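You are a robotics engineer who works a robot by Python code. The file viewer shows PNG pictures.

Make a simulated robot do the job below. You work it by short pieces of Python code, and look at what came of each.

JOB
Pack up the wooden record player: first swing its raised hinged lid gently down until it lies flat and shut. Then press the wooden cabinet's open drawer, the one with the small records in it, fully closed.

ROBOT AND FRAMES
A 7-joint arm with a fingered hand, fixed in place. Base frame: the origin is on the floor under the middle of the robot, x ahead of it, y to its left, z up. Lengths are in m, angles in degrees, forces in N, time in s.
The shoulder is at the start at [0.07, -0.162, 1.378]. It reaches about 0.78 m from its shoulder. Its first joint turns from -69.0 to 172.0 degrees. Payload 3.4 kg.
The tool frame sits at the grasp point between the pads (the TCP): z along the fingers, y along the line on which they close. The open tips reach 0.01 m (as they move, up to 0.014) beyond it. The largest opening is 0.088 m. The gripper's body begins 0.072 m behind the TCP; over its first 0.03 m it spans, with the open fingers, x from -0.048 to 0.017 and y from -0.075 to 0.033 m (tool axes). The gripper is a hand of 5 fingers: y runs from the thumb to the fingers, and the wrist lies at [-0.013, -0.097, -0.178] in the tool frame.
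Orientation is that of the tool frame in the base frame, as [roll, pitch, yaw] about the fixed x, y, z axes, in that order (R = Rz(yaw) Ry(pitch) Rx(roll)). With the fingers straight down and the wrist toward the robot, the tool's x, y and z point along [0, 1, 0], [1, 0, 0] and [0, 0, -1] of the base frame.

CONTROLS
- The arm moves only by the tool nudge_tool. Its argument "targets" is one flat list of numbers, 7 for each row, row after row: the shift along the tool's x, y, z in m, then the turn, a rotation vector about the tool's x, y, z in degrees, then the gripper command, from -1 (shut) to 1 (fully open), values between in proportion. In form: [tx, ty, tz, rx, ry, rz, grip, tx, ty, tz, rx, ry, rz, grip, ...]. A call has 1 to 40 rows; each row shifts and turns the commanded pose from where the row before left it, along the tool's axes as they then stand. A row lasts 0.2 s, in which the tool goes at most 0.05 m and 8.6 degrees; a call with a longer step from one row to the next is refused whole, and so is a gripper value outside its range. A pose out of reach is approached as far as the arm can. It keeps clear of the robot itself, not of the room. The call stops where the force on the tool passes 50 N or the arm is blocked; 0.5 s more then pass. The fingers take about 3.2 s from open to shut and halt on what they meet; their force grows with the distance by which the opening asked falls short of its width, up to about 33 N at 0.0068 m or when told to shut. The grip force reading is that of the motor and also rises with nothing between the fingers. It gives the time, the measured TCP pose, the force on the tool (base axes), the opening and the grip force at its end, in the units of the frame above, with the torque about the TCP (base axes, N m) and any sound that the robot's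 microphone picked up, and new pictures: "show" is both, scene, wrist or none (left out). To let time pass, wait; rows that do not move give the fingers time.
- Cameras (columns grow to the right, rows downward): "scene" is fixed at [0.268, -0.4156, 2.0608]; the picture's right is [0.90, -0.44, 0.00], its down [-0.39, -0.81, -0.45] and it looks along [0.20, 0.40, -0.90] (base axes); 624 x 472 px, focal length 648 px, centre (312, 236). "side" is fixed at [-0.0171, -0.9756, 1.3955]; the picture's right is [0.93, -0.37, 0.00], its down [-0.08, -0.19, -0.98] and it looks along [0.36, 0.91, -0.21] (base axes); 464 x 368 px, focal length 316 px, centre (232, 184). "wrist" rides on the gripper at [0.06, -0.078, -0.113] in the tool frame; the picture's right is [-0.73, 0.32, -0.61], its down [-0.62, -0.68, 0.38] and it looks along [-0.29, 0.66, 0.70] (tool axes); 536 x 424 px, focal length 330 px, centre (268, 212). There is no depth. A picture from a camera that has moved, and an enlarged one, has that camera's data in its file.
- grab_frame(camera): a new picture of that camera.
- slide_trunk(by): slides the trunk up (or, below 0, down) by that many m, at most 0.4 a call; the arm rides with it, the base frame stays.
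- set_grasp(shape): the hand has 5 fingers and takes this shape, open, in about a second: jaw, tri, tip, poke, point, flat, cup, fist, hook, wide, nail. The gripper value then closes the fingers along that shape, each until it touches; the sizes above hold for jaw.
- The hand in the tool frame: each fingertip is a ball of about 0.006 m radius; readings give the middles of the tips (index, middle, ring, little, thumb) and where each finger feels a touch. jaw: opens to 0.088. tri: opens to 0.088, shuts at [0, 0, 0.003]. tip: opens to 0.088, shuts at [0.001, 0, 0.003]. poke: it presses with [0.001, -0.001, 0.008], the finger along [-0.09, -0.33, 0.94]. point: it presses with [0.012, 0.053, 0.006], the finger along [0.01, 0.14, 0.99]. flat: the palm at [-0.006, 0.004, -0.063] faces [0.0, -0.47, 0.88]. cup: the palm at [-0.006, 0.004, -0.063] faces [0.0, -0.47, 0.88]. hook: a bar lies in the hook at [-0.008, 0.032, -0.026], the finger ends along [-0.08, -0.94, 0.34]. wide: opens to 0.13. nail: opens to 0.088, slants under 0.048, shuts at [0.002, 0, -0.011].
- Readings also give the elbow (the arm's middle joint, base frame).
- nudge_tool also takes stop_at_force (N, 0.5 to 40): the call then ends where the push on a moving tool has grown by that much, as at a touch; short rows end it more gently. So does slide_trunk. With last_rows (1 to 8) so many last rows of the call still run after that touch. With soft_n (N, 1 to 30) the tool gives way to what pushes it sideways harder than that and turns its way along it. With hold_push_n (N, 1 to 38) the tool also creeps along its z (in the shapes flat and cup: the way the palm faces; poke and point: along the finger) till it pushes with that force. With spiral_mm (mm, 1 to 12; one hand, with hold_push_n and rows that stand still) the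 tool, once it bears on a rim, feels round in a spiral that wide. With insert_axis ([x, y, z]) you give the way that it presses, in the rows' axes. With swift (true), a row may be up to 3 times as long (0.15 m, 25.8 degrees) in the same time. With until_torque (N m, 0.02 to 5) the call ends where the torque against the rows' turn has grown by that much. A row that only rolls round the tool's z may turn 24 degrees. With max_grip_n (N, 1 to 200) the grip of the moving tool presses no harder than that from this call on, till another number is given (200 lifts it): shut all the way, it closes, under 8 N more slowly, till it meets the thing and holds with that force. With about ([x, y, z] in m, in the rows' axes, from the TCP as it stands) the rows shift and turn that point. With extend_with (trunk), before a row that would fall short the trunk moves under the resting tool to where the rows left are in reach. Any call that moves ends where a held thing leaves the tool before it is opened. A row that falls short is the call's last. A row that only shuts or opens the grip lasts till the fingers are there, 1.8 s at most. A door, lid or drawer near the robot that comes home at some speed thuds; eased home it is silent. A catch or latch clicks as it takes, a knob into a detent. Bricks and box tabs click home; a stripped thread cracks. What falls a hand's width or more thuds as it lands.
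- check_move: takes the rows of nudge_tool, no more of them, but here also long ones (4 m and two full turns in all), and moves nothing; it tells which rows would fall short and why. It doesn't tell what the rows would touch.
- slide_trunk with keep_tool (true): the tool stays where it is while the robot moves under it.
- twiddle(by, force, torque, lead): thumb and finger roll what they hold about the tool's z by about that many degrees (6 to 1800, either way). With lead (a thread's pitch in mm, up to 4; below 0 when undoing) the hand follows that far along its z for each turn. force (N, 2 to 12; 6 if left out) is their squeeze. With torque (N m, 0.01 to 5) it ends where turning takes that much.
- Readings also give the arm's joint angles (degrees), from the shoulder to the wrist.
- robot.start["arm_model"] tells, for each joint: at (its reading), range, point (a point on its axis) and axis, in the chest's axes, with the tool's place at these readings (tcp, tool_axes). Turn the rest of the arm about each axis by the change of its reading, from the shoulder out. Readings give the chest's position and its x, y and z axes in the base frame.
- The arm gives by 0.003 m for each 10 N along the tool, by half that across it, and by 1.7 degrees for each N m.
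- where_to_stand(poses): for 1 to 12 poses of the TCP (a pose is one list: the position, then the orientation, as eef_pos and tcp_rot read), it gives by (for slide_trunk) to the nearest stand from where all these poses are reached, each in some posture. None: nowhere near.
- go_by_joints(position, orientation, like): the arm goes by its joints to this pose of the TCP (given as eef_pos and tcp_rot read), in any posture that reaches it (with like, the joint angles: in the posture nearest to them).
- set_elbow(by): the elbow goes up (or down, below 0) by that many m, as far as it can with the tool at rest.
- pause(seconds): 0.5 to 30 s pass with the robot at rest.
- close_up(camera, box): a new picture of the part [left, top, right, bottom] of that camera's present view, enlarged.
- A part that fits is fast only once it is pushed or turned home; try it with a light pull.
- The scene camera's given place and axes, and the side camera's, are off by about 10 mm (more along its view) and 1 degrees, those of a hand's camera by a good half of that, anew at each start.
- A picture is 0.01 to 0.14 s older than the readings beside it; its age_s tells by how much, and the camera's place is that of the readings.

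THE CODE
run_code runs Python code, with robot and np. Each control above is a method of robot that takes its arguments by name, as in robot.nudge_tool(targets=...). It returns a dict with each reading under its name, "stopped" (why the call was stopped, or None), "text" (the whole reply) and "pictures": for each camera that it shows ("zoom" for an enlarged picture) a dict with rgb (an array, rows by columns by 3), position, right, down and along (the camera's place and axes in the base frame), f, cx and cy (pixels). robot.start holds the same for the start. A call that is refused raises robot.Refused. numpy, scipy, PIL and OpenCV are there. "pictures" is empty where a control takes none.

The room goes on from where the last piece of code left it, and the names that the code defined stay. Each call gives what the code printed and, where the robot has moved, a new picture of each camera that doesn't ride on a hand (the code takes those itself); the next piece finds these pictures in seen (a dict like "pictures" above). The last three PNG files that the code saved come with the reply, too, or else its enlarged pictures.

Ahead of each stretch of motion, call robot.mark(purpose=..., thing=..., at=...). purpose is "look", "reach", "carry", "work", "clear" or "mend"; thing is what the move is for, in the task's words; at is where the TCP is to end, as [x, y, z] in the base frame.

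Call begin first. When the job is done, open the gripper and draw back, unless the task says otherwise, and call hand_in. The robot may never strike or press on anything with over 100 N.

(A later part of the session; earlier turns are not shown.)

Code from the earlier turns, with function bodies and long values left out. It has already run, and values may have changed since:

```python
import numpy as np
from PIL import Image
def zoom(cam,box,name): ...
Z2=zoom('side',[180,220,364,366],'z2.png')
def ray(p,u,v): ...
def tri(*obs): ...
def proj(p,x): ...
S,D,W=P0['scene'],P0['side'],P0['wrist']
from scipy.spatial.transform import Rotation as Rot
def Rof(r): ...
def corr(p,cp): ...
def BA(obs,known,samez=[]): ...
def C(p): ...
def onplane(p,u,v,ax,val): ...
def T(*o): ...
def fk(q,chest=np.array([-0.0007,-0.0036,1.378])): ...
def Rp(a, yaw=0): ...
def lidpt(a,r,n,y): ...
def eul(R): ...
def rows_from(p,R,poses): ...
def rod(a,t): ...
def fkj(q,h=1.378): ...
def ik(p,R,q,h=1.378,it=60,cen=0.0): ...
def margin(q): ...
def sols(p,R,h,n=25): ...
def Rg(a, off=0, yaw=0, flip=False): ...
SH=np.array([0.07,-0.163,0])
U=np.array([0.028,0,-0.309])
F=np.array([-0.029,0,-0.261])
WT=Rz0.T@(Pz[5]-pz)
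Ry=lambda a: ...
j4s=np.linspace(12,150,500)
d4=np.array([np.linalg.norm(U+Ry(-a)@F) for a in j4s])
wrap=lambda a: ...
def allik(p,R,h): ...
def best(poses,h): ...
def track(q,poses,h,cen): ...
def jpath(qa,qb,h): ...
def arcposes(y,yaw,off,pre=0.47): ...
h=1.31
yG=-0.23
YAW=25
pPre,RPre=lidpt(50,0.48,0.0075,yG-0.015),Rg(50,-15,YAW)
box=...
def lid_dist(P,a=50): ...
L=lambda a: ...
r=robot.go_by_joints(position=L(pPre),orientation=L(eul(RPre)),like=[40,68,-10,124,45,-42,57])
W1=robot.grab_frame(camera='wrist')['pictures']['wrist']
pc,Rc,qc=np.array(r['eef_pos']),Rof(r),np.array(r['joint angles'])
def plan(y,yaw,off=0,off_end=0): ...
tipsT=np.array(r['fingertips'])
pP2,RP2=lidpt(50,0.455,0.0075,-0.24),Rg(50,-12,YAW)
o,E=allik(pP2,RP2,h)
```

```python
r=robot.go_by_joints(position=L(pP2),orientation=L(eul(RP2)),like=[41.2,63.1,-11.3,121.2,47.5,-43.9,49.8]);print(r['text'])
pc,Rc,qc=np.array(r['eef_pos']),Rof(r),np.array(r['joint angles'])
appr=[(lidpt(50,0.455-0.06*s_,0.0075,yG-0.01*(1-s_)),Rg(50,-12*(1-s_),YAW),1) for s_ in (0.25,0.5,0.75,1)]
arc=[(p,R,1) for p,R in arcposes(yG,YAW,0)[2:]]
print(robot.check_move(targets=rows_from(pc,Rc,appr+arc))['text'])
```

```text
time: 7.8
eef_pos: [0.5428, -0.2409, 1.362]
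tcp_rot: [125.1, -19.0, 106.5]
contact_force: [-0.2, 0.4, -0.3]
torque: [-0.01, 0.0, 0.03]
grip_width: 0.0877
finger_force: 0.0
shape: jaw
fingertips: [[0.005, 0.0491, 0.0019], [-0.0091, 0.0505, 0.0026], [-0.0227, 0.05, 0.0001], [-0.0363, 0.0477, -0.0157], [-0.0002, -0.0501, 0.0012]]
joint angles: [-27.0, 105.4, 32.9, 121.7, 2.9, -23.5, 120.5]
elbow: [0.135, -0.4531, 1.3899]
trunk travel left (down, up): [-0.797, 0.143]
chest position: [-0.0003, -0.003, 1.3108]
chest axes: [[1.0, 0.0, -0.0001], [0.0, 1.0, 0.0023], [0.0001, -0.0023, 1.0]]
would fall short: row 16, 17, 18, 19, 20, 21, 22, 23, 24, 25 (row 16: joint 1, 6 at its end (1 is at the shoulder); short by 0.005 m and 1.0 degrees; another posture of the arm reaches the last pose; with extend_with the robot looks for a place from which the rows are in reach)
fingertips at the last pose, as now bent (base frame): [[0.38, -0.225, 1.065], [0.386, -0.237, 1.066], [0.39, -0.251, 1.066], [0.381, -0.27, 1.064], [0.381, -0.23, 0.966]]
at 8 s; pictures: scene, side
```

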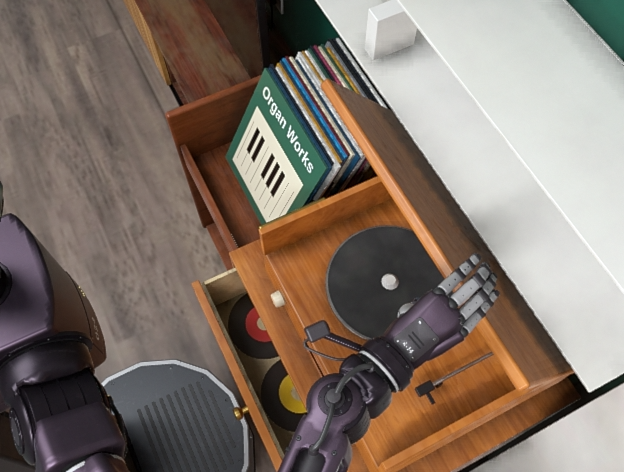

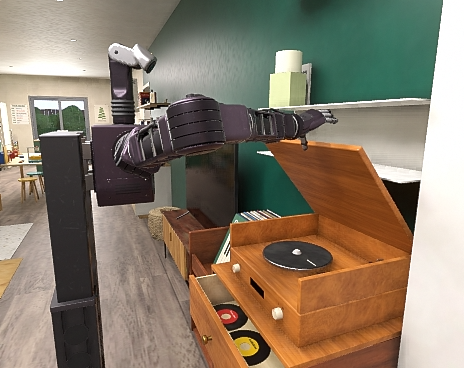

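```python
def plan(y,yaw,off=0,off_end=0,da=2.5):
    return [(lidpt(50,0.455-0.06*s_,0.0075,y*s_+(1-s_)*-0.24),Rg(50,-12*(1-s_)+off*s_,YAW*(1-s_)+yaw*s_),1) for s_ in (0.25,0.5,0.75,1)]+[(lidpt(a,0.395,0.0075,y),Rg(a,off_end+(off-off_end)*a/50,yaw),1) for a in np.arange(50-da,-0.1,-da)]
def singmiss(p,R,h):
    w=p+R@WT-SH-[0,0,h];d=np.linalg.norm(w);j4=np.interp(-d,-d4,j4s);w0=U+Ry(-j4)@F
    return np.degrees(np.arccos(-w[1]/d)-np.arccos(-w0[2]/d))
print('now',singmiss(pc,Rc,h))
for off in (0,-10):
 for y in (-0.24,-0.27,-0.29,-0.31):
  for yaw in (15,25,35):
    ps_=plan(y,yaw,off,off)
    print(off,y,yaw,np.round([singmiss(p,R,h) for p,R,g in ps_[3:18:2]],1),robot.check_move(targets=rows_from(pc,Rc,ps_))['text'].split('\n')[0][:110])
```

```text
now 9.035448528731022
0 -0.24 15 [17.9 12.2  7.6  4.6  3.8  5.2  8.7 13.7] would fall short: row 16, 17, 18, 19, 20, 21, 22, 23, 24 (row 16: joint 1, 6 at its end (1 is at the shoulder)
0 -0.24 25 [16.1 10.4  5.9  3.   2.3  3.8  7.3 12.3] would fall short: row 17, 18, 19, 20, 21, 22, 23, 24 (row 17: joint 1, 6 at its end (1 is at the shoulder); sh
0 -0.24 35 [15.5 10.   5.8  3.3  2.7  4.2  7.6 12.5] would fall short: row 9, 11, 13, 15, 17, 21, 22, 23, 24 (row 9: joint 1, 7 at its end (1 is at the shoulder); 
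0 -0.27 15 [14.9  8.9  4.   0.8 -0.1  1.5  5.2 10.4] every row is in reach
0 -0.27 25 [13.7  7.7  3.   0.  -0.7  0.9  4.5  9.7] would fall short: row 17, 18, 19, 20, 21, 22, 23, 24 (row 17: joint 1, 6, 7 at its end (1 is at the shoulder);
0 -0.27 35 [13.7  8.   3.6  1.   0.4  2.   5.5 10.5] would fall short: row 17, 18, 19, 20, 21, 22, 23, 24 (row 17: joint 1, 6 at its end (1 is at the shoulder); sh
0 -0.29 15 [13.3  7.   2.  -1.3 -2.2 -0.6  3.2  8.6] every row is in reach
0 -0.29 25 [12.4  6.3  1.5 -1.5 -2.3 -0.7  3.   8.3] every row is in reach
0 -0.29 35 [12.7  6.9  2.5 -0.1 -0.7  0.9  4.4  9.5] would fall short: row 17, 18, 19, 20, 21, 22, 23, 24 (row 17: joint 1, 6 at its end (1 is at the shoulder); sh
0 -0.31 15 [11.9  5.4  0.3 -3.  -4.  -2.3  1.6  7.1] every row is in reach
0 -0.31 25 [11.4  5.1  0.3 -2.8 -3.6 -1.9  1.8  7.2] every row is in reach
0 -0.31 35 [12.1  6.2  1.7 -1.  -1.6  0.   3.6  8.8] every row is in reach
-10 -0.24 15 [16.  11.4  8.1  6.6  7.2  9.8 14.  19.3] would fall short: row 14, 15, 16, 17, 18, 19, 20, 21, 22, 23, 24 (row 14: joint 1, 6 at its end (1 is at the s
-10 -0.24 25 [14.3  9.7  6.6  5.2  5.9  8.6 12.8 18.2] would fall short: row 15, 16, 17, 18, 19, 20, 21, 22, 23, 24 (row 15: joint 1, 6 at its end (1 is at the shoul
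-10 -0.24 35 [13.8  9.4  6.5  5.4  6.2  8.8 13.  18.4] would fall short: row 8, 10, 12, 14, 17, 18, 19, 20, 21, 22, 23, 24 (row 8: joint 1, 7 at its end (1 is at the
-10 -0.27 15 [12.8  7.9  4.4  2.8  3.5  6.2 10.6 16.3] would fall short: row 15, 16, 17, 18, 19, 20, 21, 22, 23, 24 (row 15: joint 1, 6 at its end (1 is at the shoul
-10 -0.27 25 [11.7  6.8  3.5  2.1  2.9  5.6 10.  15.7] would fall short: row 15, 16, 17, 18, 19, 20, 21, 22, 23, 24 (row 15: joint 1, 6, 7 at its end (1 is at the sh
-10 -0.27 35 [11.6  7.1  4.1  2.9  3.8  6.5 10.8 16.4] would fall short: row 5, 7, 9, 11, 13, 15, 17, 19, 23, 24 (row 5: joint 1, 7 at its end (1 is at the shoulder)
-10 -0.29 15 [11.   5.9  2.3  0.7  1.3  4.2  8.8 14.6] would fall short: row 15, 16, 17, 18, 19, 20, 21, 22, 23, 24 (row 15: joint 1, 6 at its end (1 is at the shoul
-10 -0.29 25 [10.2  5.3  1.9  0.4  1.2  4.   8.5 14.4] would fall short: row 13, 16, 17, 18, 19, 20, 21, 22, 23, 24 (row 13: joint 1, 7 at its end (1 is at the shoul
-10 -0.29 35 [10.5  5.9  2.8  1.6  2.5  5.3  9.7 15.4] would fall short: row 4, 6, 7, 9, 10, 11, 12, 14 (row 4: joint 1, 7 at its end (1 is at the shoulder); short b
-10 -0.31 15 [ 9.5  4.2  0.5 -1.2 -0.5  2.5  7.1 13.1] would fall short: row 22, 23, 24 (row 22: joint 6, 7 at its end (1 is at the shoulder); short by 0.017 m and 3
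-10 -0.31 25 [ 9.   4.   0.5 -0.9 -0.2  2.7  7.3 13.3] would fall short: row 10 (row 10: joint 1, 7 at its end (1 is at the shoulder); short by 0.017 m and 3.0 degre
-10 -0.31 35 [ 9.6  4.9  1.8  0.6  1.5  4.3  8.8 14.6] would fall short: row 4, 6, 7, 8, 9, 10, 11, 12 (row 4: joint 1 at its end (1 is at the shoulder); short by 0.
at 8 s; pictures: scene, side
```

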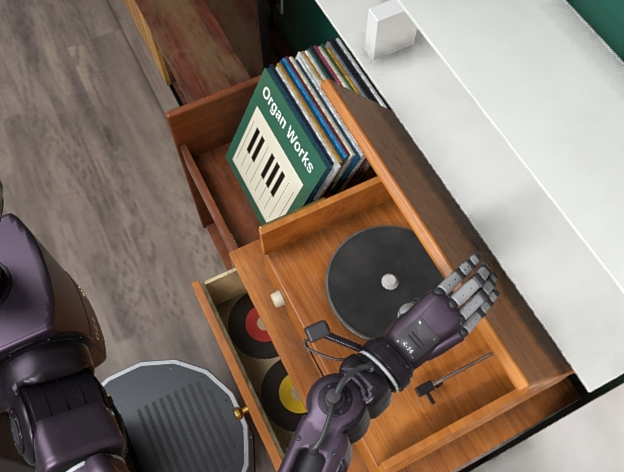

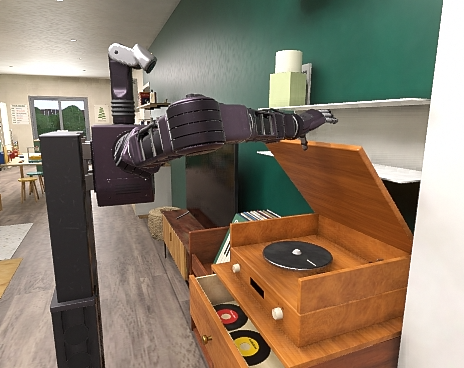

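```python
for y,yaw in [(-0.28,10),(-0.28,15),(-0.29,10),(-0.29,15),(-0.29,20),(-0.30,15)]:
    ps_=plan(y,yaw)+[(lidpt(0,0.46,0.0075,y),Rg(0,0,yaw),1),(np.array([0.28,-0.28,0.93]),Rp(35,yaw),1),(np.array([0.22,-0.26,0.83]),Rp(55,10),1),(np.array([0.22,-0.23,0.75]),Rp(55,10),1),(np.array([0.37,-0.23,0.75]),Rp(55,10),1)]
    print(y,yaw,robot.check_move(targets=rows_from(pc,Rc,ps_))['text'].split('\n')[0][:200])
    Q,e=track(qc,[a[:2] for a in ps_[:9]],h,0);print('    ',Q[3].round(),Q[-1].round())
o,E=allik(lidpt(37,0.395,0.0075,-0.29),Rg(37,0,15),h)
for i in range(45,80,2): print(o[0,0][i].round(),o[1,0][i][:3].round(),E[i].round(2))
```

```text
-0.28 10 every row is in reach
     [-24. 121.  19. 111.  14. -21. 113.] [-33.  95.  24. 128. -17. -34. 113.]
-0.28 15 every row is in reach
     [-25. 118.  21. 109.  13. -15. 115.] [-37.  92.  29. 126. -20. -26. 117.]
-0.29 10 every row is in reach
     [-23. 120.  18. 110.  14. -19. 112.] [-30.  92.  22. 127. -15. -31. 110.]
-0.29 15 every row is in reach
     [-25. 117.  19. 107.  13. -13. 114.] [-33.  90.  26. 124. -18. -23. 115.]
-0.29 20 every row is in reach
     [-27. 115.  22. 105.  11.  -7. 116.] [-42.  89.  35. 121. -28. -17. 127.]
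-0.3 15 every row is in reach
     [-24. 117.  18. 106.  13. -11. 113.] [-27.  88.  22. 123. -15. -20. 110.]
[159.  54. 166. 125. -52. -52. 173.] [-21. 126. -14.] [ 0.16 -0.42  1.47]
[161.  58. 168. 125. -51. -48. 168.] [-19. 122. -12.] [ 0.15 -0.43  1.45]
[163.  63. 170. 125. -50. -43. 163.] [-17. 117. -10.] [ 0.14 -0.44  1.43]
[165.  68. 172. 125. -47. -39. 158.] [-15. 112.  -8.] [ 0.13 -0.45  1.41]
[167.  73. 173. 125. -44. -35. 151.] [-13. 107.  -7.] [ 0.12 -0.46  1.39]
[169.  78. 175. 125. -40. -31. 143.] [-11. 102.  -5.] [ 0.11 -0.47  1.37]
[171.  83. 176. 125. -34. -28. 134.] [-9. 97. -4.] [ 0.1  -0.47  1.34]
[177.  88. 174. 125. -26. -25. 123.] [-3. 92. -6.] [ 0.1  -0.47  1.32]
[-12.  88.   6. 125. -16. -23. 110.] [ 168.   92. -174.] [ 0.1  -0.47  1.29]
[ -7.  83.   4. 125.  -5. -22.  96.] [ 173.   97. -176.] [ 0.09 -0.47  1.27]
[ -4.  78.   5. 125.   7. -22.  80.] [ 176.  102. -175.] [ 0.09 -0.47  1.25]
[ -2.  73.   7. 125.  19. -23.  66.] [ 178.  107. -173.] [ 0.09 -0.46  1.22]
[ -0.  68.   8. 125.  28. -26.  54.] [ 180.  112. -172.] [ 0.1  -0.45  1.2 ]
[  2.  63.  10. 125.  35. -28.  43.] [-178.  117. -170.] [ 0.1  -0.44  1.18]
[  4.  58.  12. 125.  41. -32.  34.] [-176.  122. -168.] [ 0.11 -0.43  1.16]
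[  6.  54.  14. 125.  45. -36.  27.] [-174.  126. -166.] [ 0.11 -0.42  1.14]
[  8.  49.  16. 125.  48. -40.  20.] [-172.  131. -164.] [ 0.12 -0.4   1.12]
[ 10.  44.  18. 125.  50. -44.  15.] [-170.  136. -162.] [ 0.13 -0.38  1.1 ]
at 8 s; pictures: scene, side
```

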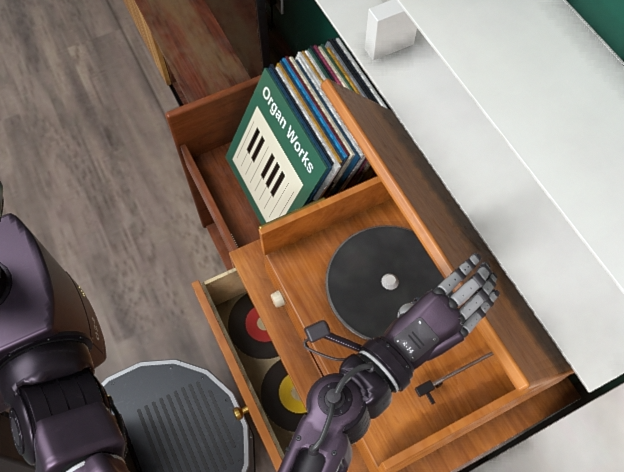

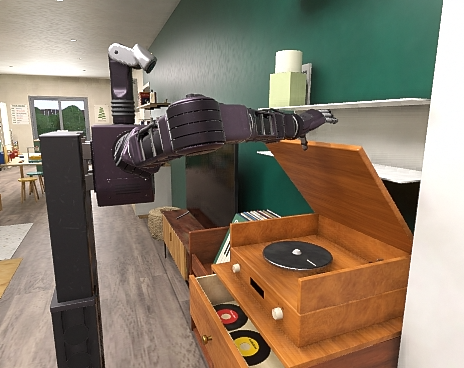

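```python
yG=-0.29;YW=14
def upd(r):
    global pc,Rc,qc
    pc,Rc,qc=np.array(r['eef_pos']),Rof(r),np.array(r['joint angles'])
robot.mark(purpose='reach',thing="record player's raised lid",at=L(lidpt(50,0.395,0.0075,yG)))
ps_=[]
for s_ in np.linspace(0,1,8)[1:]:
    u=1-(1-s_)**1.5
    ps_.append((lidpt(50,0.455-0.06*s_,0.0075,yG*u+(1-u)*-0.24),Rg(50,-12*(1-u),YAW*(1-u)+YW*u),1-0.9*s_))
r=robot.nudge_tool(targets=rows_from(pP2,RP2,ps_),show='wrist');print(r['text']);upd(r)
pcmd,Rcmd=ps_[-1][:2]
Image.fromarray(r['pictures']['wrist']['rgb']).resize((1072,848),Image.LANCZOS).save('w2.png')
if not r['stopped'] and np.linalg.norm(r['contact_force'])<3:
    r=robot.nudge_tool(targets=[0,0,0,0,0,0,-1]*2,max_grip_n=16,show='wrist');print(r['text']);upd(r)
    Image.fromarray(r['pictures']['wrist']['rgb']).resize((1072,848),Image.LANCZOS).save('w3.png')
Z=zoom('side',[270,95,386,187],'z.png')
```

```text
time: 9.7
eef_pos: [0.5816, -0.2908, 1.3168]
tcp_rot: [139.0, -10.5, 98.9]
contact_force: [0.2, 0.2, 0.2]
torque: [-0.02, 0.01, 0.01]
grip_width: 0.046
finger_force: 0.0
shape: jaw
fingertips: [[0.005, 0.0286, 0.0037], [-0.0092, 0.0305, 0.003], [-0.0227, 0.031, 0.0001], [-0.0367, 0.0327, -0.0096], [0.0, -0.0278, 0.0028]]
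joint angles: [-24.5, 117.8, 19.6, 108.4, 14.1, -14.8, 112.1]
elbow: [0.1587, -0.4318, 1.4362]
joints allow a turn about the tool's z of: [150.0, -110.0]
trunk travel left (down, up): [-0.797, 0.143]
chest position: [0.0002, -0.0031, 1.3108]
chest axes: [[1.0, 0.0, -0.0005], [0.0, 1.0, 0.0023], [0.0005, -0.0023, 1.0]]
time: 12.0
eef_pos: [0.5827, -0.2899, 1.3157]
tcp_rot: [139.1, -10.4, 99.2]
contact_force: [1.8, -0.4, 2.6]
mean force: [0.58, -0.03, 0.81]
torque: [-0.09, -0.01, 0.1]
grip_width: 0.0089
finger_force: 16.0
shape: jaw
fingertips: [[0.0034, 0.0074, 0.0041], [-0.0083, 0.0089, 0.0027], [-0.0237, 0.0085, 0.001], [-0.0367, 0.0075, -0.0104], [0.0, -0.0171, 0.0032]]
touch: [[0.0038, 0.0043, 0.0044], [-0.0086, 0.004, 0.0035], [-0.0229, 0.0038, 0.0008], [-0.0359, 0.004, -0.0097], [-0.0005, -0.0141, 0.0024]]
joint angles: [-24.5, 117.8, 19.6, 108.3, 14.0, -14.6, 111.9]
elbow: [0.1587, -0.4318, 1.4362]
joints allow a turn about the tool's z of: [150.0, -110.0]
trunk travel left (down, up): [-0.797, 0.143]
chest position: [0.0003, -0.0027, 1.3108]
chest axes: [[1.0, 0.0, -0.0005], [0.0, 1.0, 0.002], [0.0005, -0.002, 1.0]]
z.png (368, 464, 3) 1265.4 -152.0 356.0
at 12 s; pictures: scene, side, w2.png, w3.png, z.png
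```

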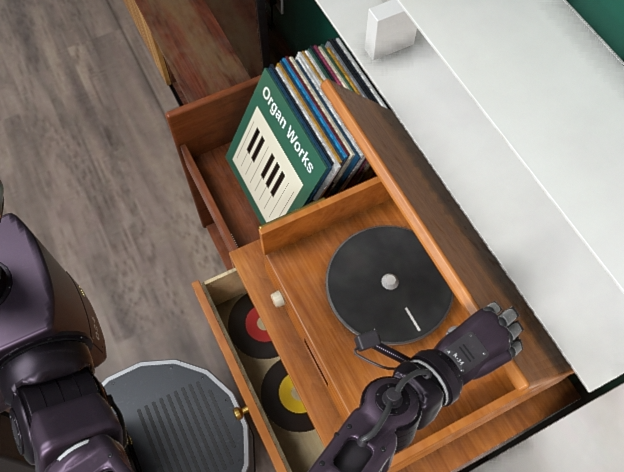

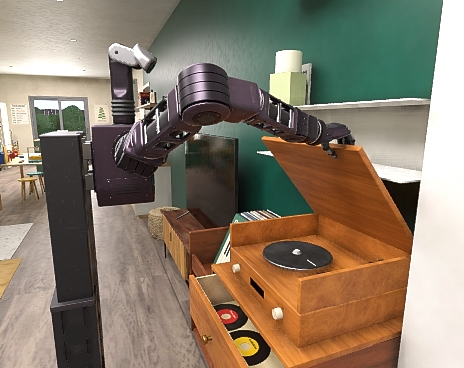

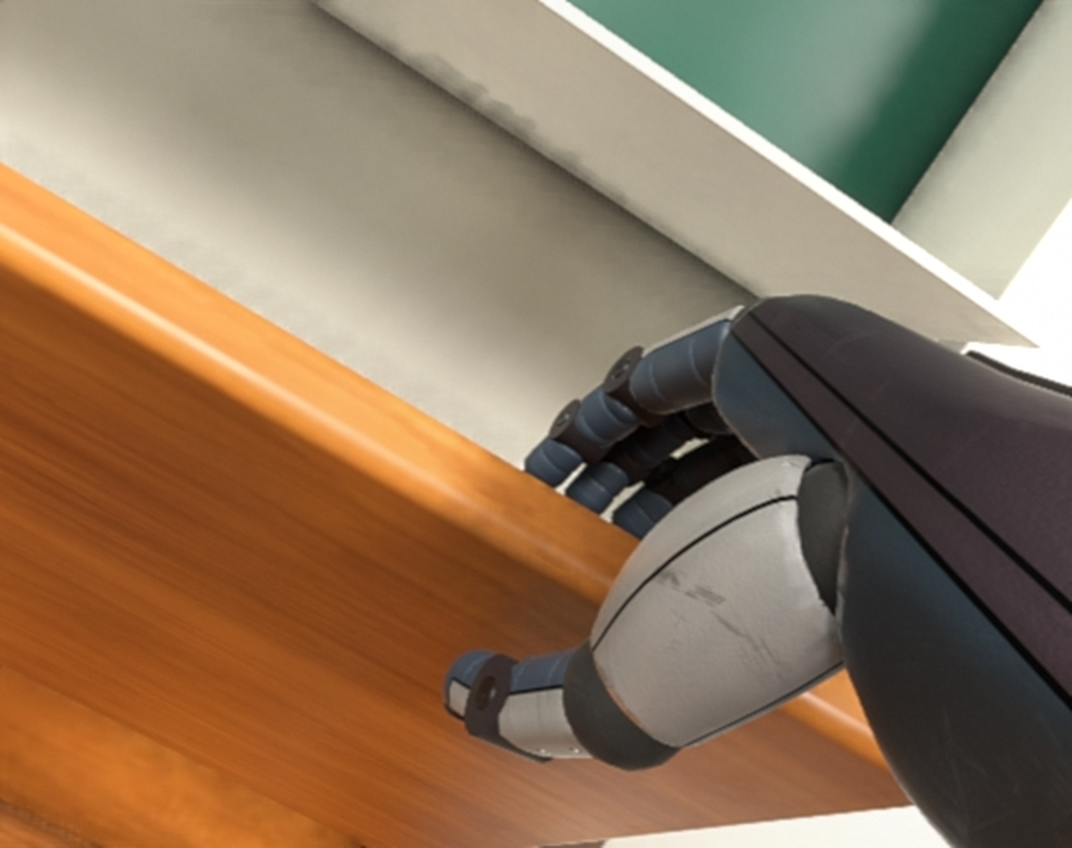

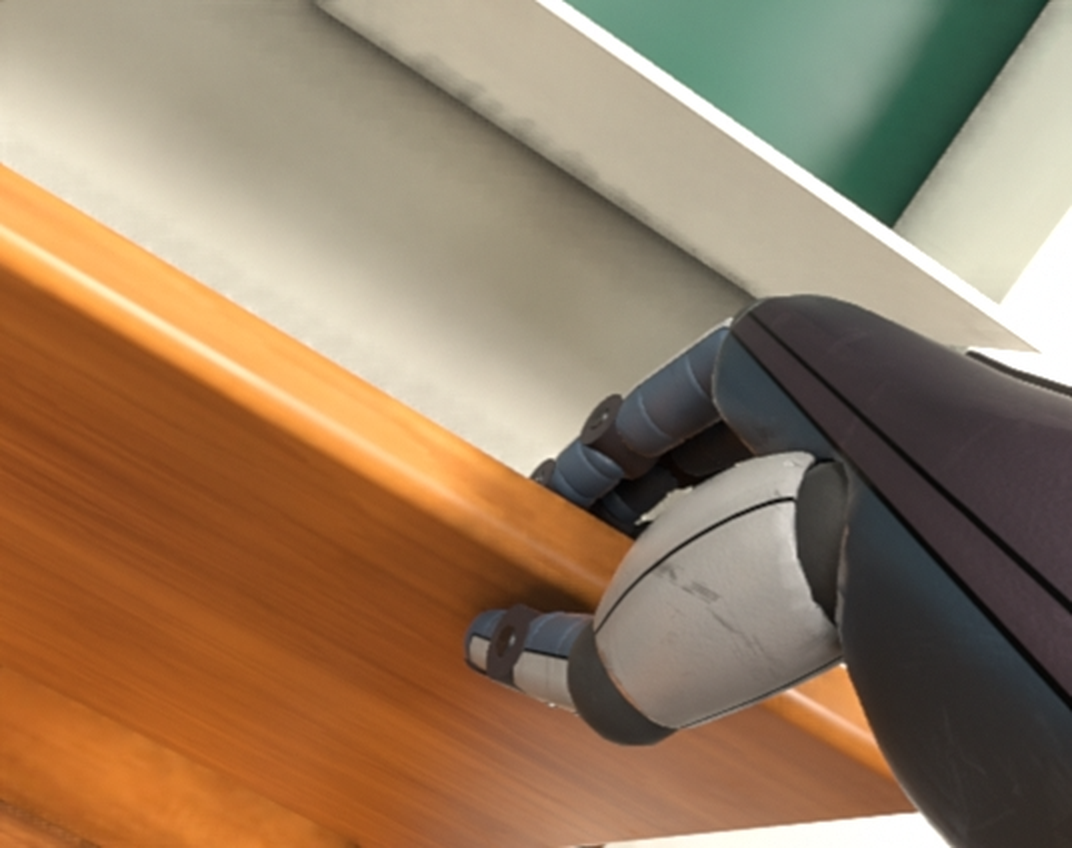

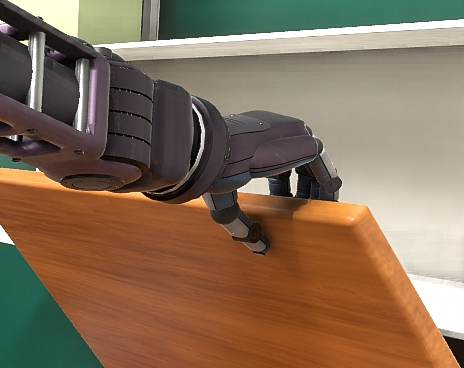

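```python
robot.mark(purpose='work',thing="record player's hinged lid",at=L(lidpt(0,0.395,0.0075,yG)))
def arcrows(a0,angs,r0=0.395,r1=0.395):
    ps_=[(lidpt(a,r0+(r1-r0)*(a0-a)/(a0-angs[-1]),0.0075,yG),Rg(a,0,YW),-1) for a in angs]
    return rows_from(lidpt(a0,r0,0.0075,yG),Rg(a0,0,YW),ps_)
ck=robot.check_move(targets=arcrows(50,[49]+list(np.arange(47,0,-2.))+[0]))['text'];print(ck)
if ck.startswith('every'):
    r=robot.nudge_tool(targets=arcrows(50,[49,47,45,43,41,39,37]),show='wrist');print(r['text']);upd(r)
    print('F tool',Rc.T@np.array(r['contact_force']),singmiss(pc,Rc,h))
    print(robot.check_move(targets=arcrows(37,list(np.arange(35,0,-2.))+[0]))['text'])
    Image.fromarray(r['pictures']['wrist']['rgb']).resize((1072,848),Image.LANCZOS).save('w3.png')
```

```text
every row is in reach
fingertips at the last pose, as now bent (base frame): [[0.438, -0.285, 1.023], [0.44, -0.298, 1.024], [0.442, -0.312, 1.023], [0.434, -0.327, 1.023], [0.438, -0.289, 0.998]]
time: 13.9
eef_pos: [0.5176, -0.2894, 1.2528]
tcp_rot: [125.9, -8.0, 101.5]
contact_force: [1.6, -0.7, 2.8]
torque: [-0.16, -0.02, 0.09]
grip_width: 0.0086
finger_force: 16.3
shape: jaw
fingertips: [[0.0034, 0.0074, 0.0041], [-0.0083, 0.0089, 0.0027], [-0.0237, 0.0085, 0.001], [-0.0367, 0.0075, -0.0104], [0.0, -0.0171, 0.0032]]
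touch: [[0.0046, 0.005, 0.0046], [-0.0091, 0.0047, 0.0027], [-0.023, 0.0041, 0.0014], [-0.0359, 0.0043, -0.0098], [-0.0002, -0.0144, 0.0027]]
joint angles: [-32.1, 89.9, 24.8, 125.5, -19.4, -25.2, 114.0]
elbow: [0.0985, -0.4718, 1.3106]
joints allow a turn about the tool's z of: [100.0, -300.0]
trunk travel left (down, up): [-0.797, 0.143]
chest position: [-0.0003, -0.0031, 1.3108]
chest axes: [[1.0, -0.0001, -0.0001], [0.0001, 1.0, 0.0023], [0.0001, -0.0023, 1.0]]
F tool [-0.60547134  3.19686443 -0.5508741 ] -0.3307213669088958
every row is in reach
fingertips at the last pose, as now bent (base frame): [[0.438, -0.285, 1.023], [0.44, -0.298, 1.024], [0.442, -0.312, 1.023], [0.434, -0.327, 1.023], [0.438, -0.289, 0.998]]
at 14 s; pictures: scene, side, w3.png
```

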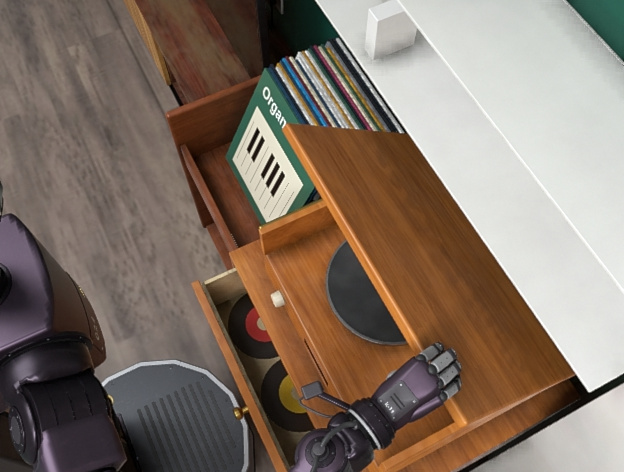

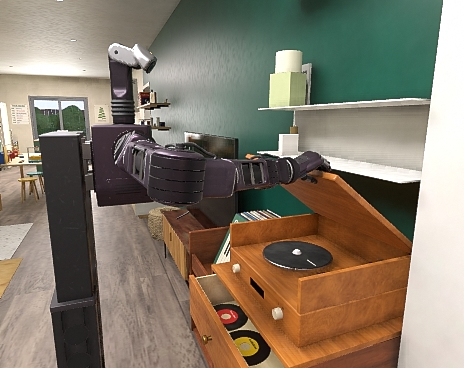

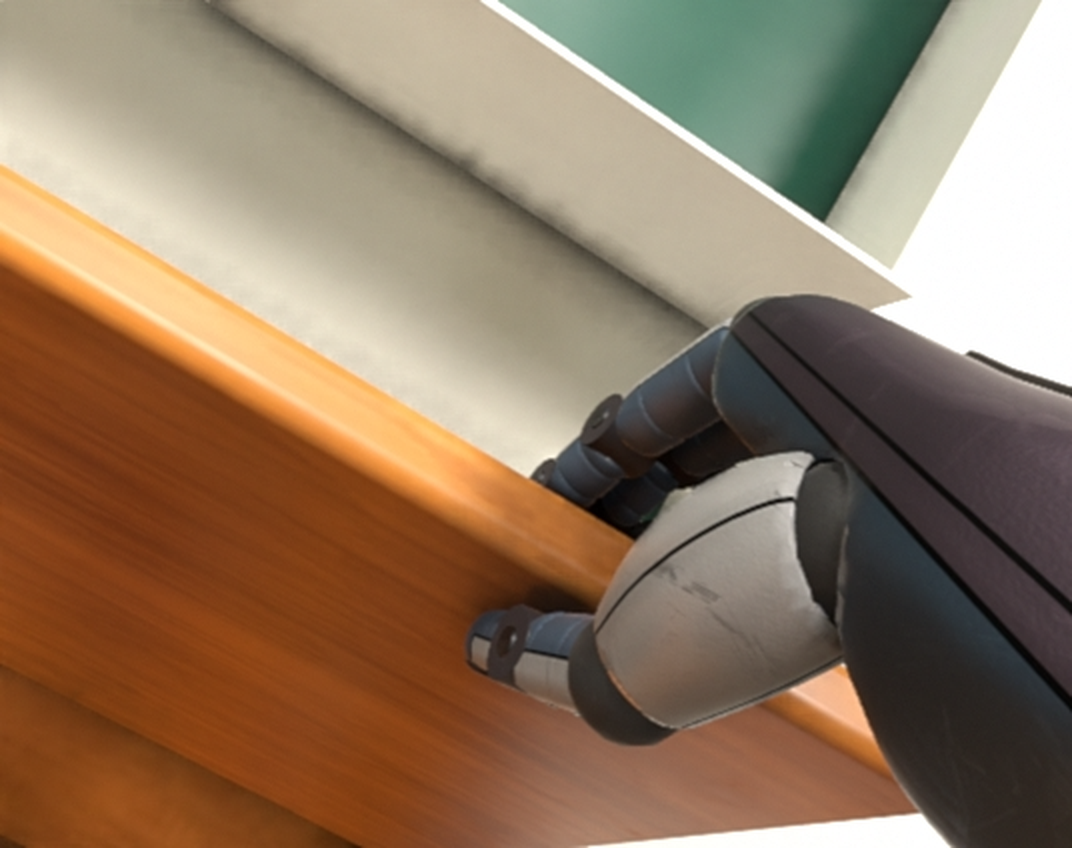

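```python
angs=[36]+list(np.arange(34,7,-2.))+[6.5,5.2,4.2,3.5]
ps_=[(lidpt(a,0.395,0.0075,yG),Rg(a,0,YW),-1) for a in angs+[2,0,-1.5]]+[(lidpt(0,0.46,0.0075,yG),Rg(0,0,YW),1),(np.array([0.28,-0.28,0.93]),Rp(35,YW),1),(np.array([0.22,-0.26,0.83]),Rp(55,10),1),(np.array([0.22,-0.23,0.75]),Rp(55,10),1),(np.array([0.37,-0.23,0.75]),Rp(55,10),1)]
ck=robot.check_move(targets=rows_from(lidpt(37,0.395,0.0075,yG),Rg(37,0,YW),ps_))['text'];print(ck)
if ck.startswith('every'):
    r=robot.nudge_tool(targets=arcrows(37,angs),show='wrist');print(r['text']);upd(r)
    print('F tool',Rc.T@np.array(r['contact_force']),lidpt(3.5,0.395,0.0075,yG),eul(Rg(3.5,0,YW)))
    Image.fromarray(r['pictures']['wrist']['rgb']).resize((1072,848),Image.LANCZOS).save('w3.png')
    Z=zoom('side',[220,190,420,349],'z.png')
```

```text
every row is in reach
fingertips at the last pose, as now bent (base frame): [[0.378, -0.224, 0.751], [0.38, -0.237, 0.753], [0.381, -0.251, 0.754], [0.377, -0.265, 0.763], [0.358, -0.231, 0.738]]
time: 18.1
eef_pos: [0.4347, -0.2894, 1.0384]
tcp_rot: [93.0, -0.7, 103.6]
contact_force: [-2.0, -3.9, 2.1]
torque: [-0.19, 0.0, -0.01]
grip_width: 0.008
finger_force: 16.7
shape: jaw
fingertips: [[0.0061, 0.008, 0.0036], [-0.0086, 0.0081, 0.0033], [-0.0232, 0.0084, -0.0001], [-0.0367, 0.0075, -0.0104], [0.0, -0.0171, 0.0032]]
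touch: [[0.0052, 0.0039, 0.0047], [-0.0089, 0.0036, 0.0031], [-0.0228, 0.0043, -0.0002], [-0.0364, 0.0031, -0.0099], [0.0, -0.0144, 0.003]]
joint angles: [-11.2, 7.8, 28.0, 90.5, -29.4, 55.5, 53.3]
elbow: [0.0342, -0.2164, 1.0075]
joints allow a turn about the tool's z of: [200.0, -210.0]
trunk travel left (down, up): [-0.797, 0.143]
chest position: [-0.0018, -0.0032, 1.3106]
chest axes: [[1.0, 0.0, 0.0009], [0.0, 1.0, 0.0022], [-0.0009, -0.0022, 1.0]]
F tool [-3.29446017  1.98774288 -2.96907568] [ 0.43619462 -0.29        1.03960018] [ 93.39628211  -0.8462309  103.97491148]
z.png (368, 464, 3) 732.2 28.3 -13.9
at 18 s; pictures: scene, side, w3.png, z.png
```

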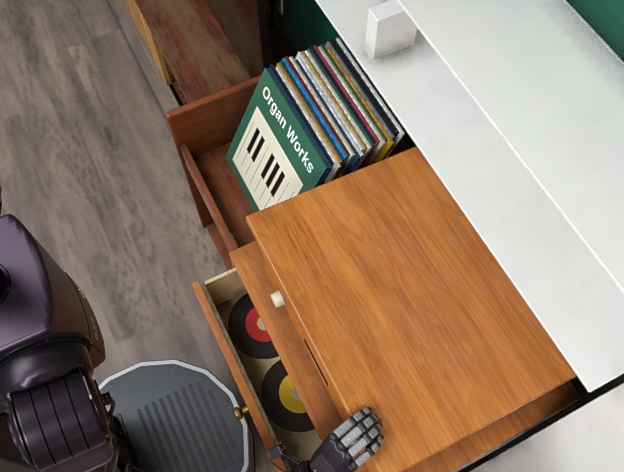

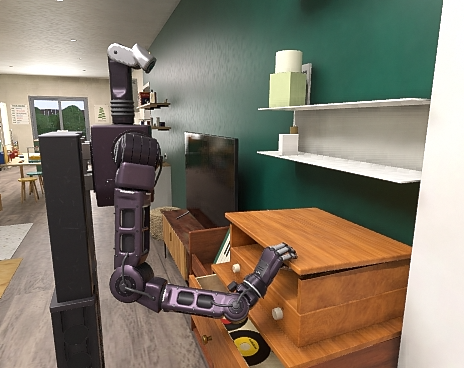

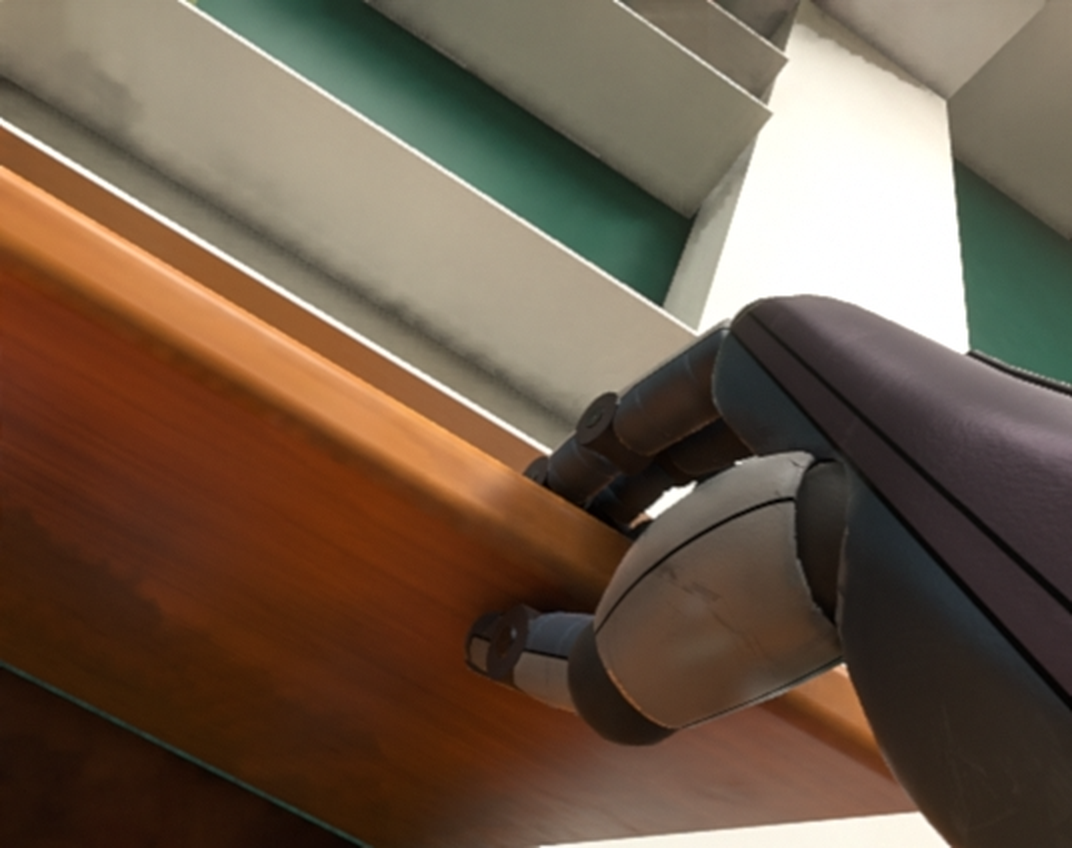

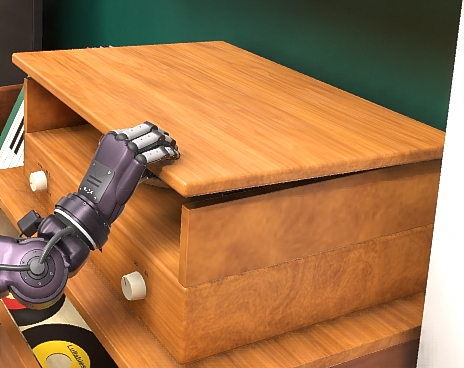

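```python
angs=list(np.arange(3.1,-1.0,-0.4))
r=robot.nudge_tool(targets=arcrows(3.5,angs),stop_at_force=5);print(r['text']);upd(r)
Z=zoom('side',[270,230,420,349],'z.png')
Z=zoom('side',[200,195,300,274],'z2.png')
```

```text
time: 20.6
eef_pos: [0.4341, -0.2903, 1.0203]
tcp_rot: [89.7, 0.3, 103.6]
contact_force: [-1.1, -2.5, 0.9]
torque: [-0.17, 0.05, -0.01]
grip_width: 0.008
finger_force: 16.1
shape: jaw
fingertips: [[0.0061, 0.008, 0.0036], [-0.0093, 0.0087, 0.0026], [-0.0223, 0.0079, -0.0004], [-0.0367, 0.0075, -0.0104], [0.0003, -0.0171, 0.0025]]
touch: [[0.0061, 0.0053, 0.0042], [-0.0095, 0.0034, 0.0032], [-0.0226, 0.0039, 0.0], [-0.0355, 0.004, -0.0095], [-0.0001, -0.0138, 0.0038]]
joint angles: [-10.9, 12.5, 21.2, 81.8, -17.1, 61.6, 41.3]
elbow: [0.0387, -0.2378, 1.0125]
joints allow a turn about the tool's z of: [100.0, -200.0]
trunk travel left (down, up): [-0.796, 0.144]
chest position: [-0.0017, -0.0031, 1.3101]
chest axes: [[1.0, 0.0, 0.0008], [0.0, 1.0, 0.0022], [-0.0008, -0.0022, 1.0]]
stopped in row 10: the force on the tool changed by as much as was asked; the commanded pose now lies on the row's line, as far along as the tool got
z.png (368, 464, 3) 978.3 -117.4 -142.3
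z2.png (368, 464, 3) 1467.8 148.5 -50.3
at 21 s; pictures: scene, side, z.png, z2.png
```

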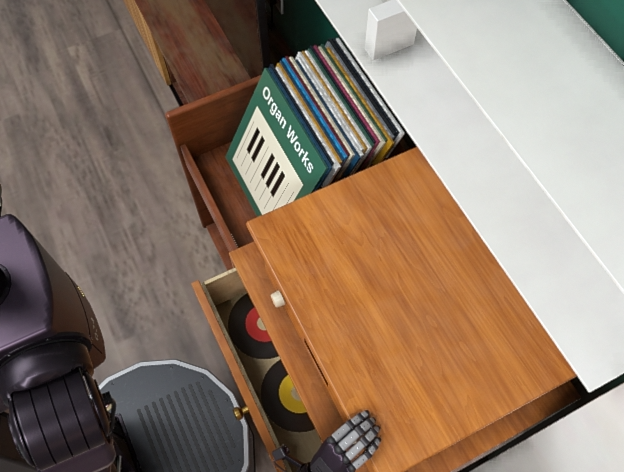

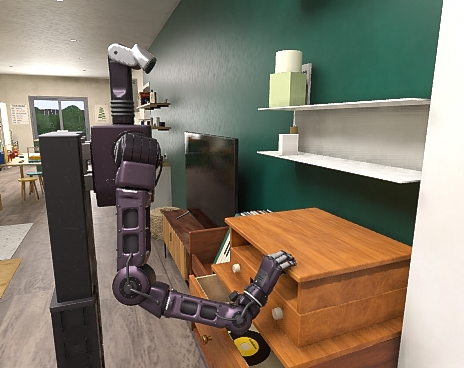

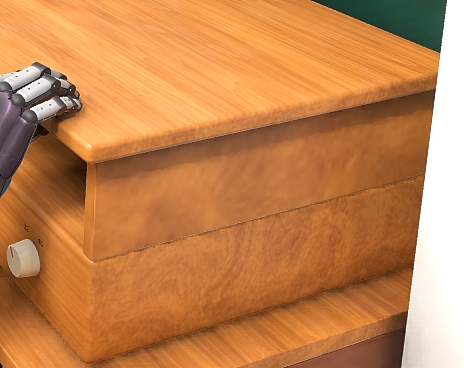

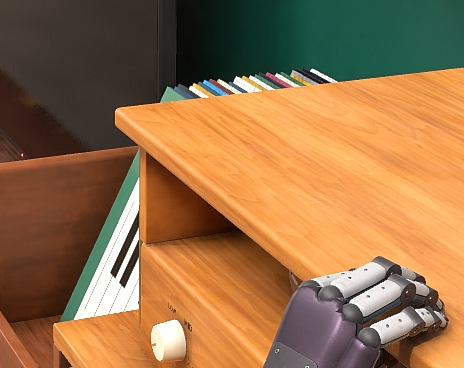

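```python
Za=zoom('scene',[170,230,330,351],'z.png');Za['cam']='scene'
print('drawer far top corner',T((S,192.5,283),(Z2,24,140)),'cab far corner',T((S,230,253),(Z2,80,113)))
print('drawer far bottom',onplane(Z2,25,232,0,0.271))
def bez(P,t):
    P=np.array(P,float)
    while len(P)>1:P=P[:-1]*(1-t)+P[1:]*t
    return P[0]
from scipy.spatial.transform import Slerp
pD=np.array([0.235,-0.18,0.725]);RD=Rp(48,10)
pA=pc+[-0.05,0,-0.003]
rel=[(pc,Rc,0.0),(pc+[-0.008,0,-0.002],Rc,0.0),(pc+[-0.026,0,-0.003],Rc,0.0),(pA,Rc,0.0)]
sl=Slerp([0,1],Rot.from_matrix([Rc,RD]))
way=[]
for s_ in np.linspace(0,1,17)[1:]:
    t=1-(1-s_)**1.35
    way.append((bez([pA,[0.27,-0.28,0.99],[0.17,-0.2,0.78],pD],t),sl(min(1,t*1.25)).as_matrix(),-min(1,s_*1.2)))
def boxd(P,lo,hi): return np.linalg.norm(P-np.clip(P,lo,hi),axis=1).min()
hand=np.array([[x,y,z] for x in (-0.048,0.02) for y,z in [(0.015,0.009),(-0.015,0.009),(0.04,-0.03),(0.04,-0.075),(-0.045,-0.04),(-0.057,-0.109)]]+[[0.08,-0.09,-0.1],[-0.013,-0.13,-0.15]])
for p,R,g in way:
    B=p+hand@R.T
    print(p.round(3),round(boxd(B,[0.27,-0.4,0.63],[0.4,0.16,0.80]),3),round(boxd(B,[0.40,-0.38,0.82],[0.8,0.12,1.025]),3),round(boxd(B,[0.238,-0.132,0.70],[0.27,-0.1,0.735]),3))
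print(robot.check_move(targets=rows_from(pc,Rc,rel+way+[(pD+[0.08,0,0],RD,-1),(pD+[0.16,0,0],RD,-1)]))['text'])
```

```text
z.png (472, 624, 3) 2528.8 553.8 23.5
drawer far top corner (array([0.2733, 0.1593, 0.7989]), [0.0009, 0.0009]) cab far corner (array([0.3715, 0.1787, 0.8182]), [0.0004, 0.0004])
drawer far bottom [0.271  0.1618 0.6384]
[ 0.356 -0.286  1.007] 0.112 0.023 0.216
[ 0.329 -0.28   0.99 ] 0.135 0.049 0.21
[ 0.305 -0.272  0.969] 0.136 0.072 0.205
[ 0.283 -0.263  0.945] 0.119 0.093 0.2
[ 0.264 -0.253  0.92 ] 0.102 0.112 0.195
[ 0.248 -0.243  0.893] 0.076 0.127 0.168
[ 0.235 -0.233  0.866] 0.055 0.14 0.14
[ 0.226 -0.223  0.841] 0.044 0.15 0.116
[ 0.219 -0.214  0.817] 0.034 0.156 0.094
[ 0.215 -0.206  0.795] 0.029 0.161 0.076
[ 0.214 -0.199  0.776] 0.03 0.165 0.063
[ 0.216 -0.193  0.76 ] 0.029 0.166 0.049
[ 0.22  -0.188  0.747] 0.025 0.164 0.037
[ 0.225 -0.184  0.737] 0.02 0.161 0.03
[ 0.231 -0.182  0.729] 0.014 0.157 0.027
[ 0.235 -0.18   0.725] 0.01 0.154 0.025
every row is in reach
fingertips at the last pose, as now bent (base frame): [[0.401, -0.171, 0.728], [0.404, -0.186, 0.729], [0.404, -0.199, 0.73], [0.4, -0.214, 0.738], [0.383, -0.18, 0.712]]
at 21 s; pictures: scene, side, z.png
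```

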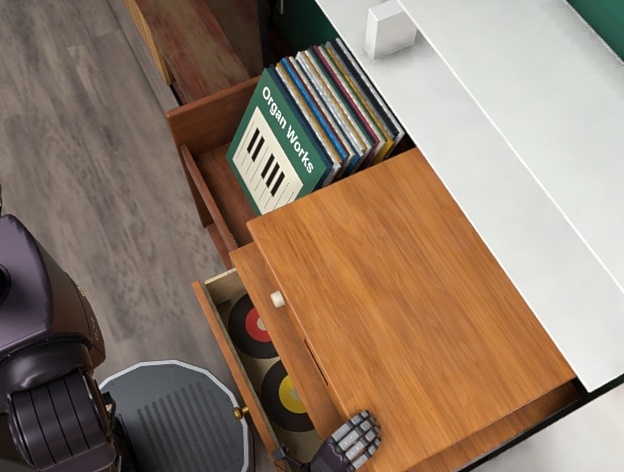

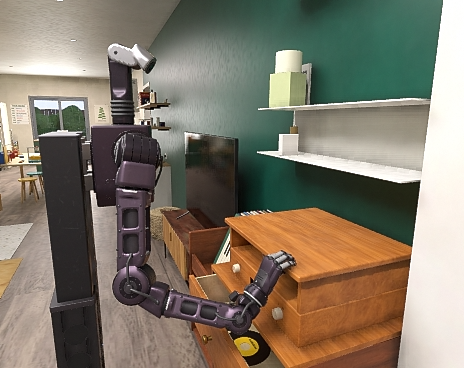

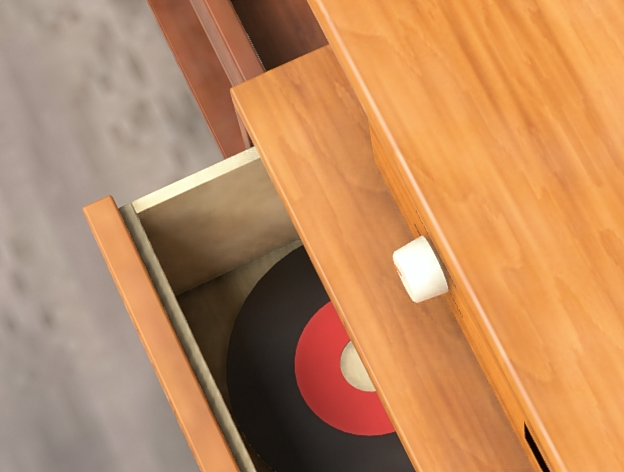

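```python
robot.mark(purpose='clear',thing="record player's lid",at=L(pA))
Rl=Rc.copy()
r=robot.nudge_tool(targets=rows_from(pc,Rc,rel));print(r['text']);upd(r)
if not r['stopped'] and np.linalg.norm(r['contact_force'])<3:
    robot.mark(purpose='reach',thing="cabinet's open drawer",at=L(pD))
    r=robot.nudge_tool(targets=rows_from(pc,Rc,way),show='wrist');print(r['text']);upd(r)
    W4=r['pictures']['wrist'];W4['cam']='wrist'
    Image.fromarray(W4['rgb']).resize((1072,848),Image.LANCZOS).save('w4.png')
    Z=zoom('side',[130,200,342,368],'z.png')
```

```text
time: 23.4
eef_pos: [0.3862, -0.2898, 1.0174]
tcp_rot: [89.8, 0.0, 103.8]
contact_force: [-0.4, -0.9, -0.2]
torque: [0.02, 0.0, -0.02]
grip_width: 0.0438
finger_force: 0.0
shape: jaw
fingertips: [[0.0049, 0.0273, 0.003], [-0.009, 0.0275, 0.0033], [-0.0227, 0.0276, 0.0003], [-0.0358, 0.0312, -0.011], [0.0004, -0.0295, 0.0022]]
joint angles: [-19.6, 13.3, 21.1, 87.1, -12.0, 63.2, 39.1]
elbow: [-0.0051, -0.2423, 1.0197]
joints allow a turn about the tool's z of: [50.0, -210.0]
trunk travel left (down, up): [-0.796, 0.144]
chest position: [-0.0003, -0.0019, 1.3096]
chest axes: [[1.0, 0.0, 0.0003], [0.0, 1.0, 0.0017], [-0.0003, -0.0017, 1.0]]
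time: 27.0
eef_pos: [0.2329, -0.179, 0.7249]
tcp_rot: [138.0, -0.1, 100.3]
contact_force: [0.1, 0.3, -0.2]
torque: [0.02, 0.0, 0.0]
grip_width: 0.0
finger_force: 2.2
shape: jaw
fingertips: [[0.005, 0.0013, 0.0023], [-0.0093, 0.0019, 0.0032], [-0.0238, 0.0022, -0.0001], [-0.0351, 0.003, -0.0096], [-0.0014, -0.0042, 0.0018]]
joint angles: [-30.0, 6.4, 2.9, 60.1, -14.0, 50.7, 14.1]
elbow: [-0.0572, -0.1987, 1.0305]
joints allow a turn about the tool's z of: [10.0, -110.0]
trunk travel left (down, up): [-0.796, 0.144]
chest position: [-0.0009, -0.002, 1.3101]
chest axes: [[1.0, 0.0, 0.0009], [0.0, 1.0, 0.0013], [-0.0009, -0.0013, 1.0]]
z.png (368, 464, 3) 692.4 223.2 -34.7
at 27 s; pictures: scene, side, w4.png, z.png
```

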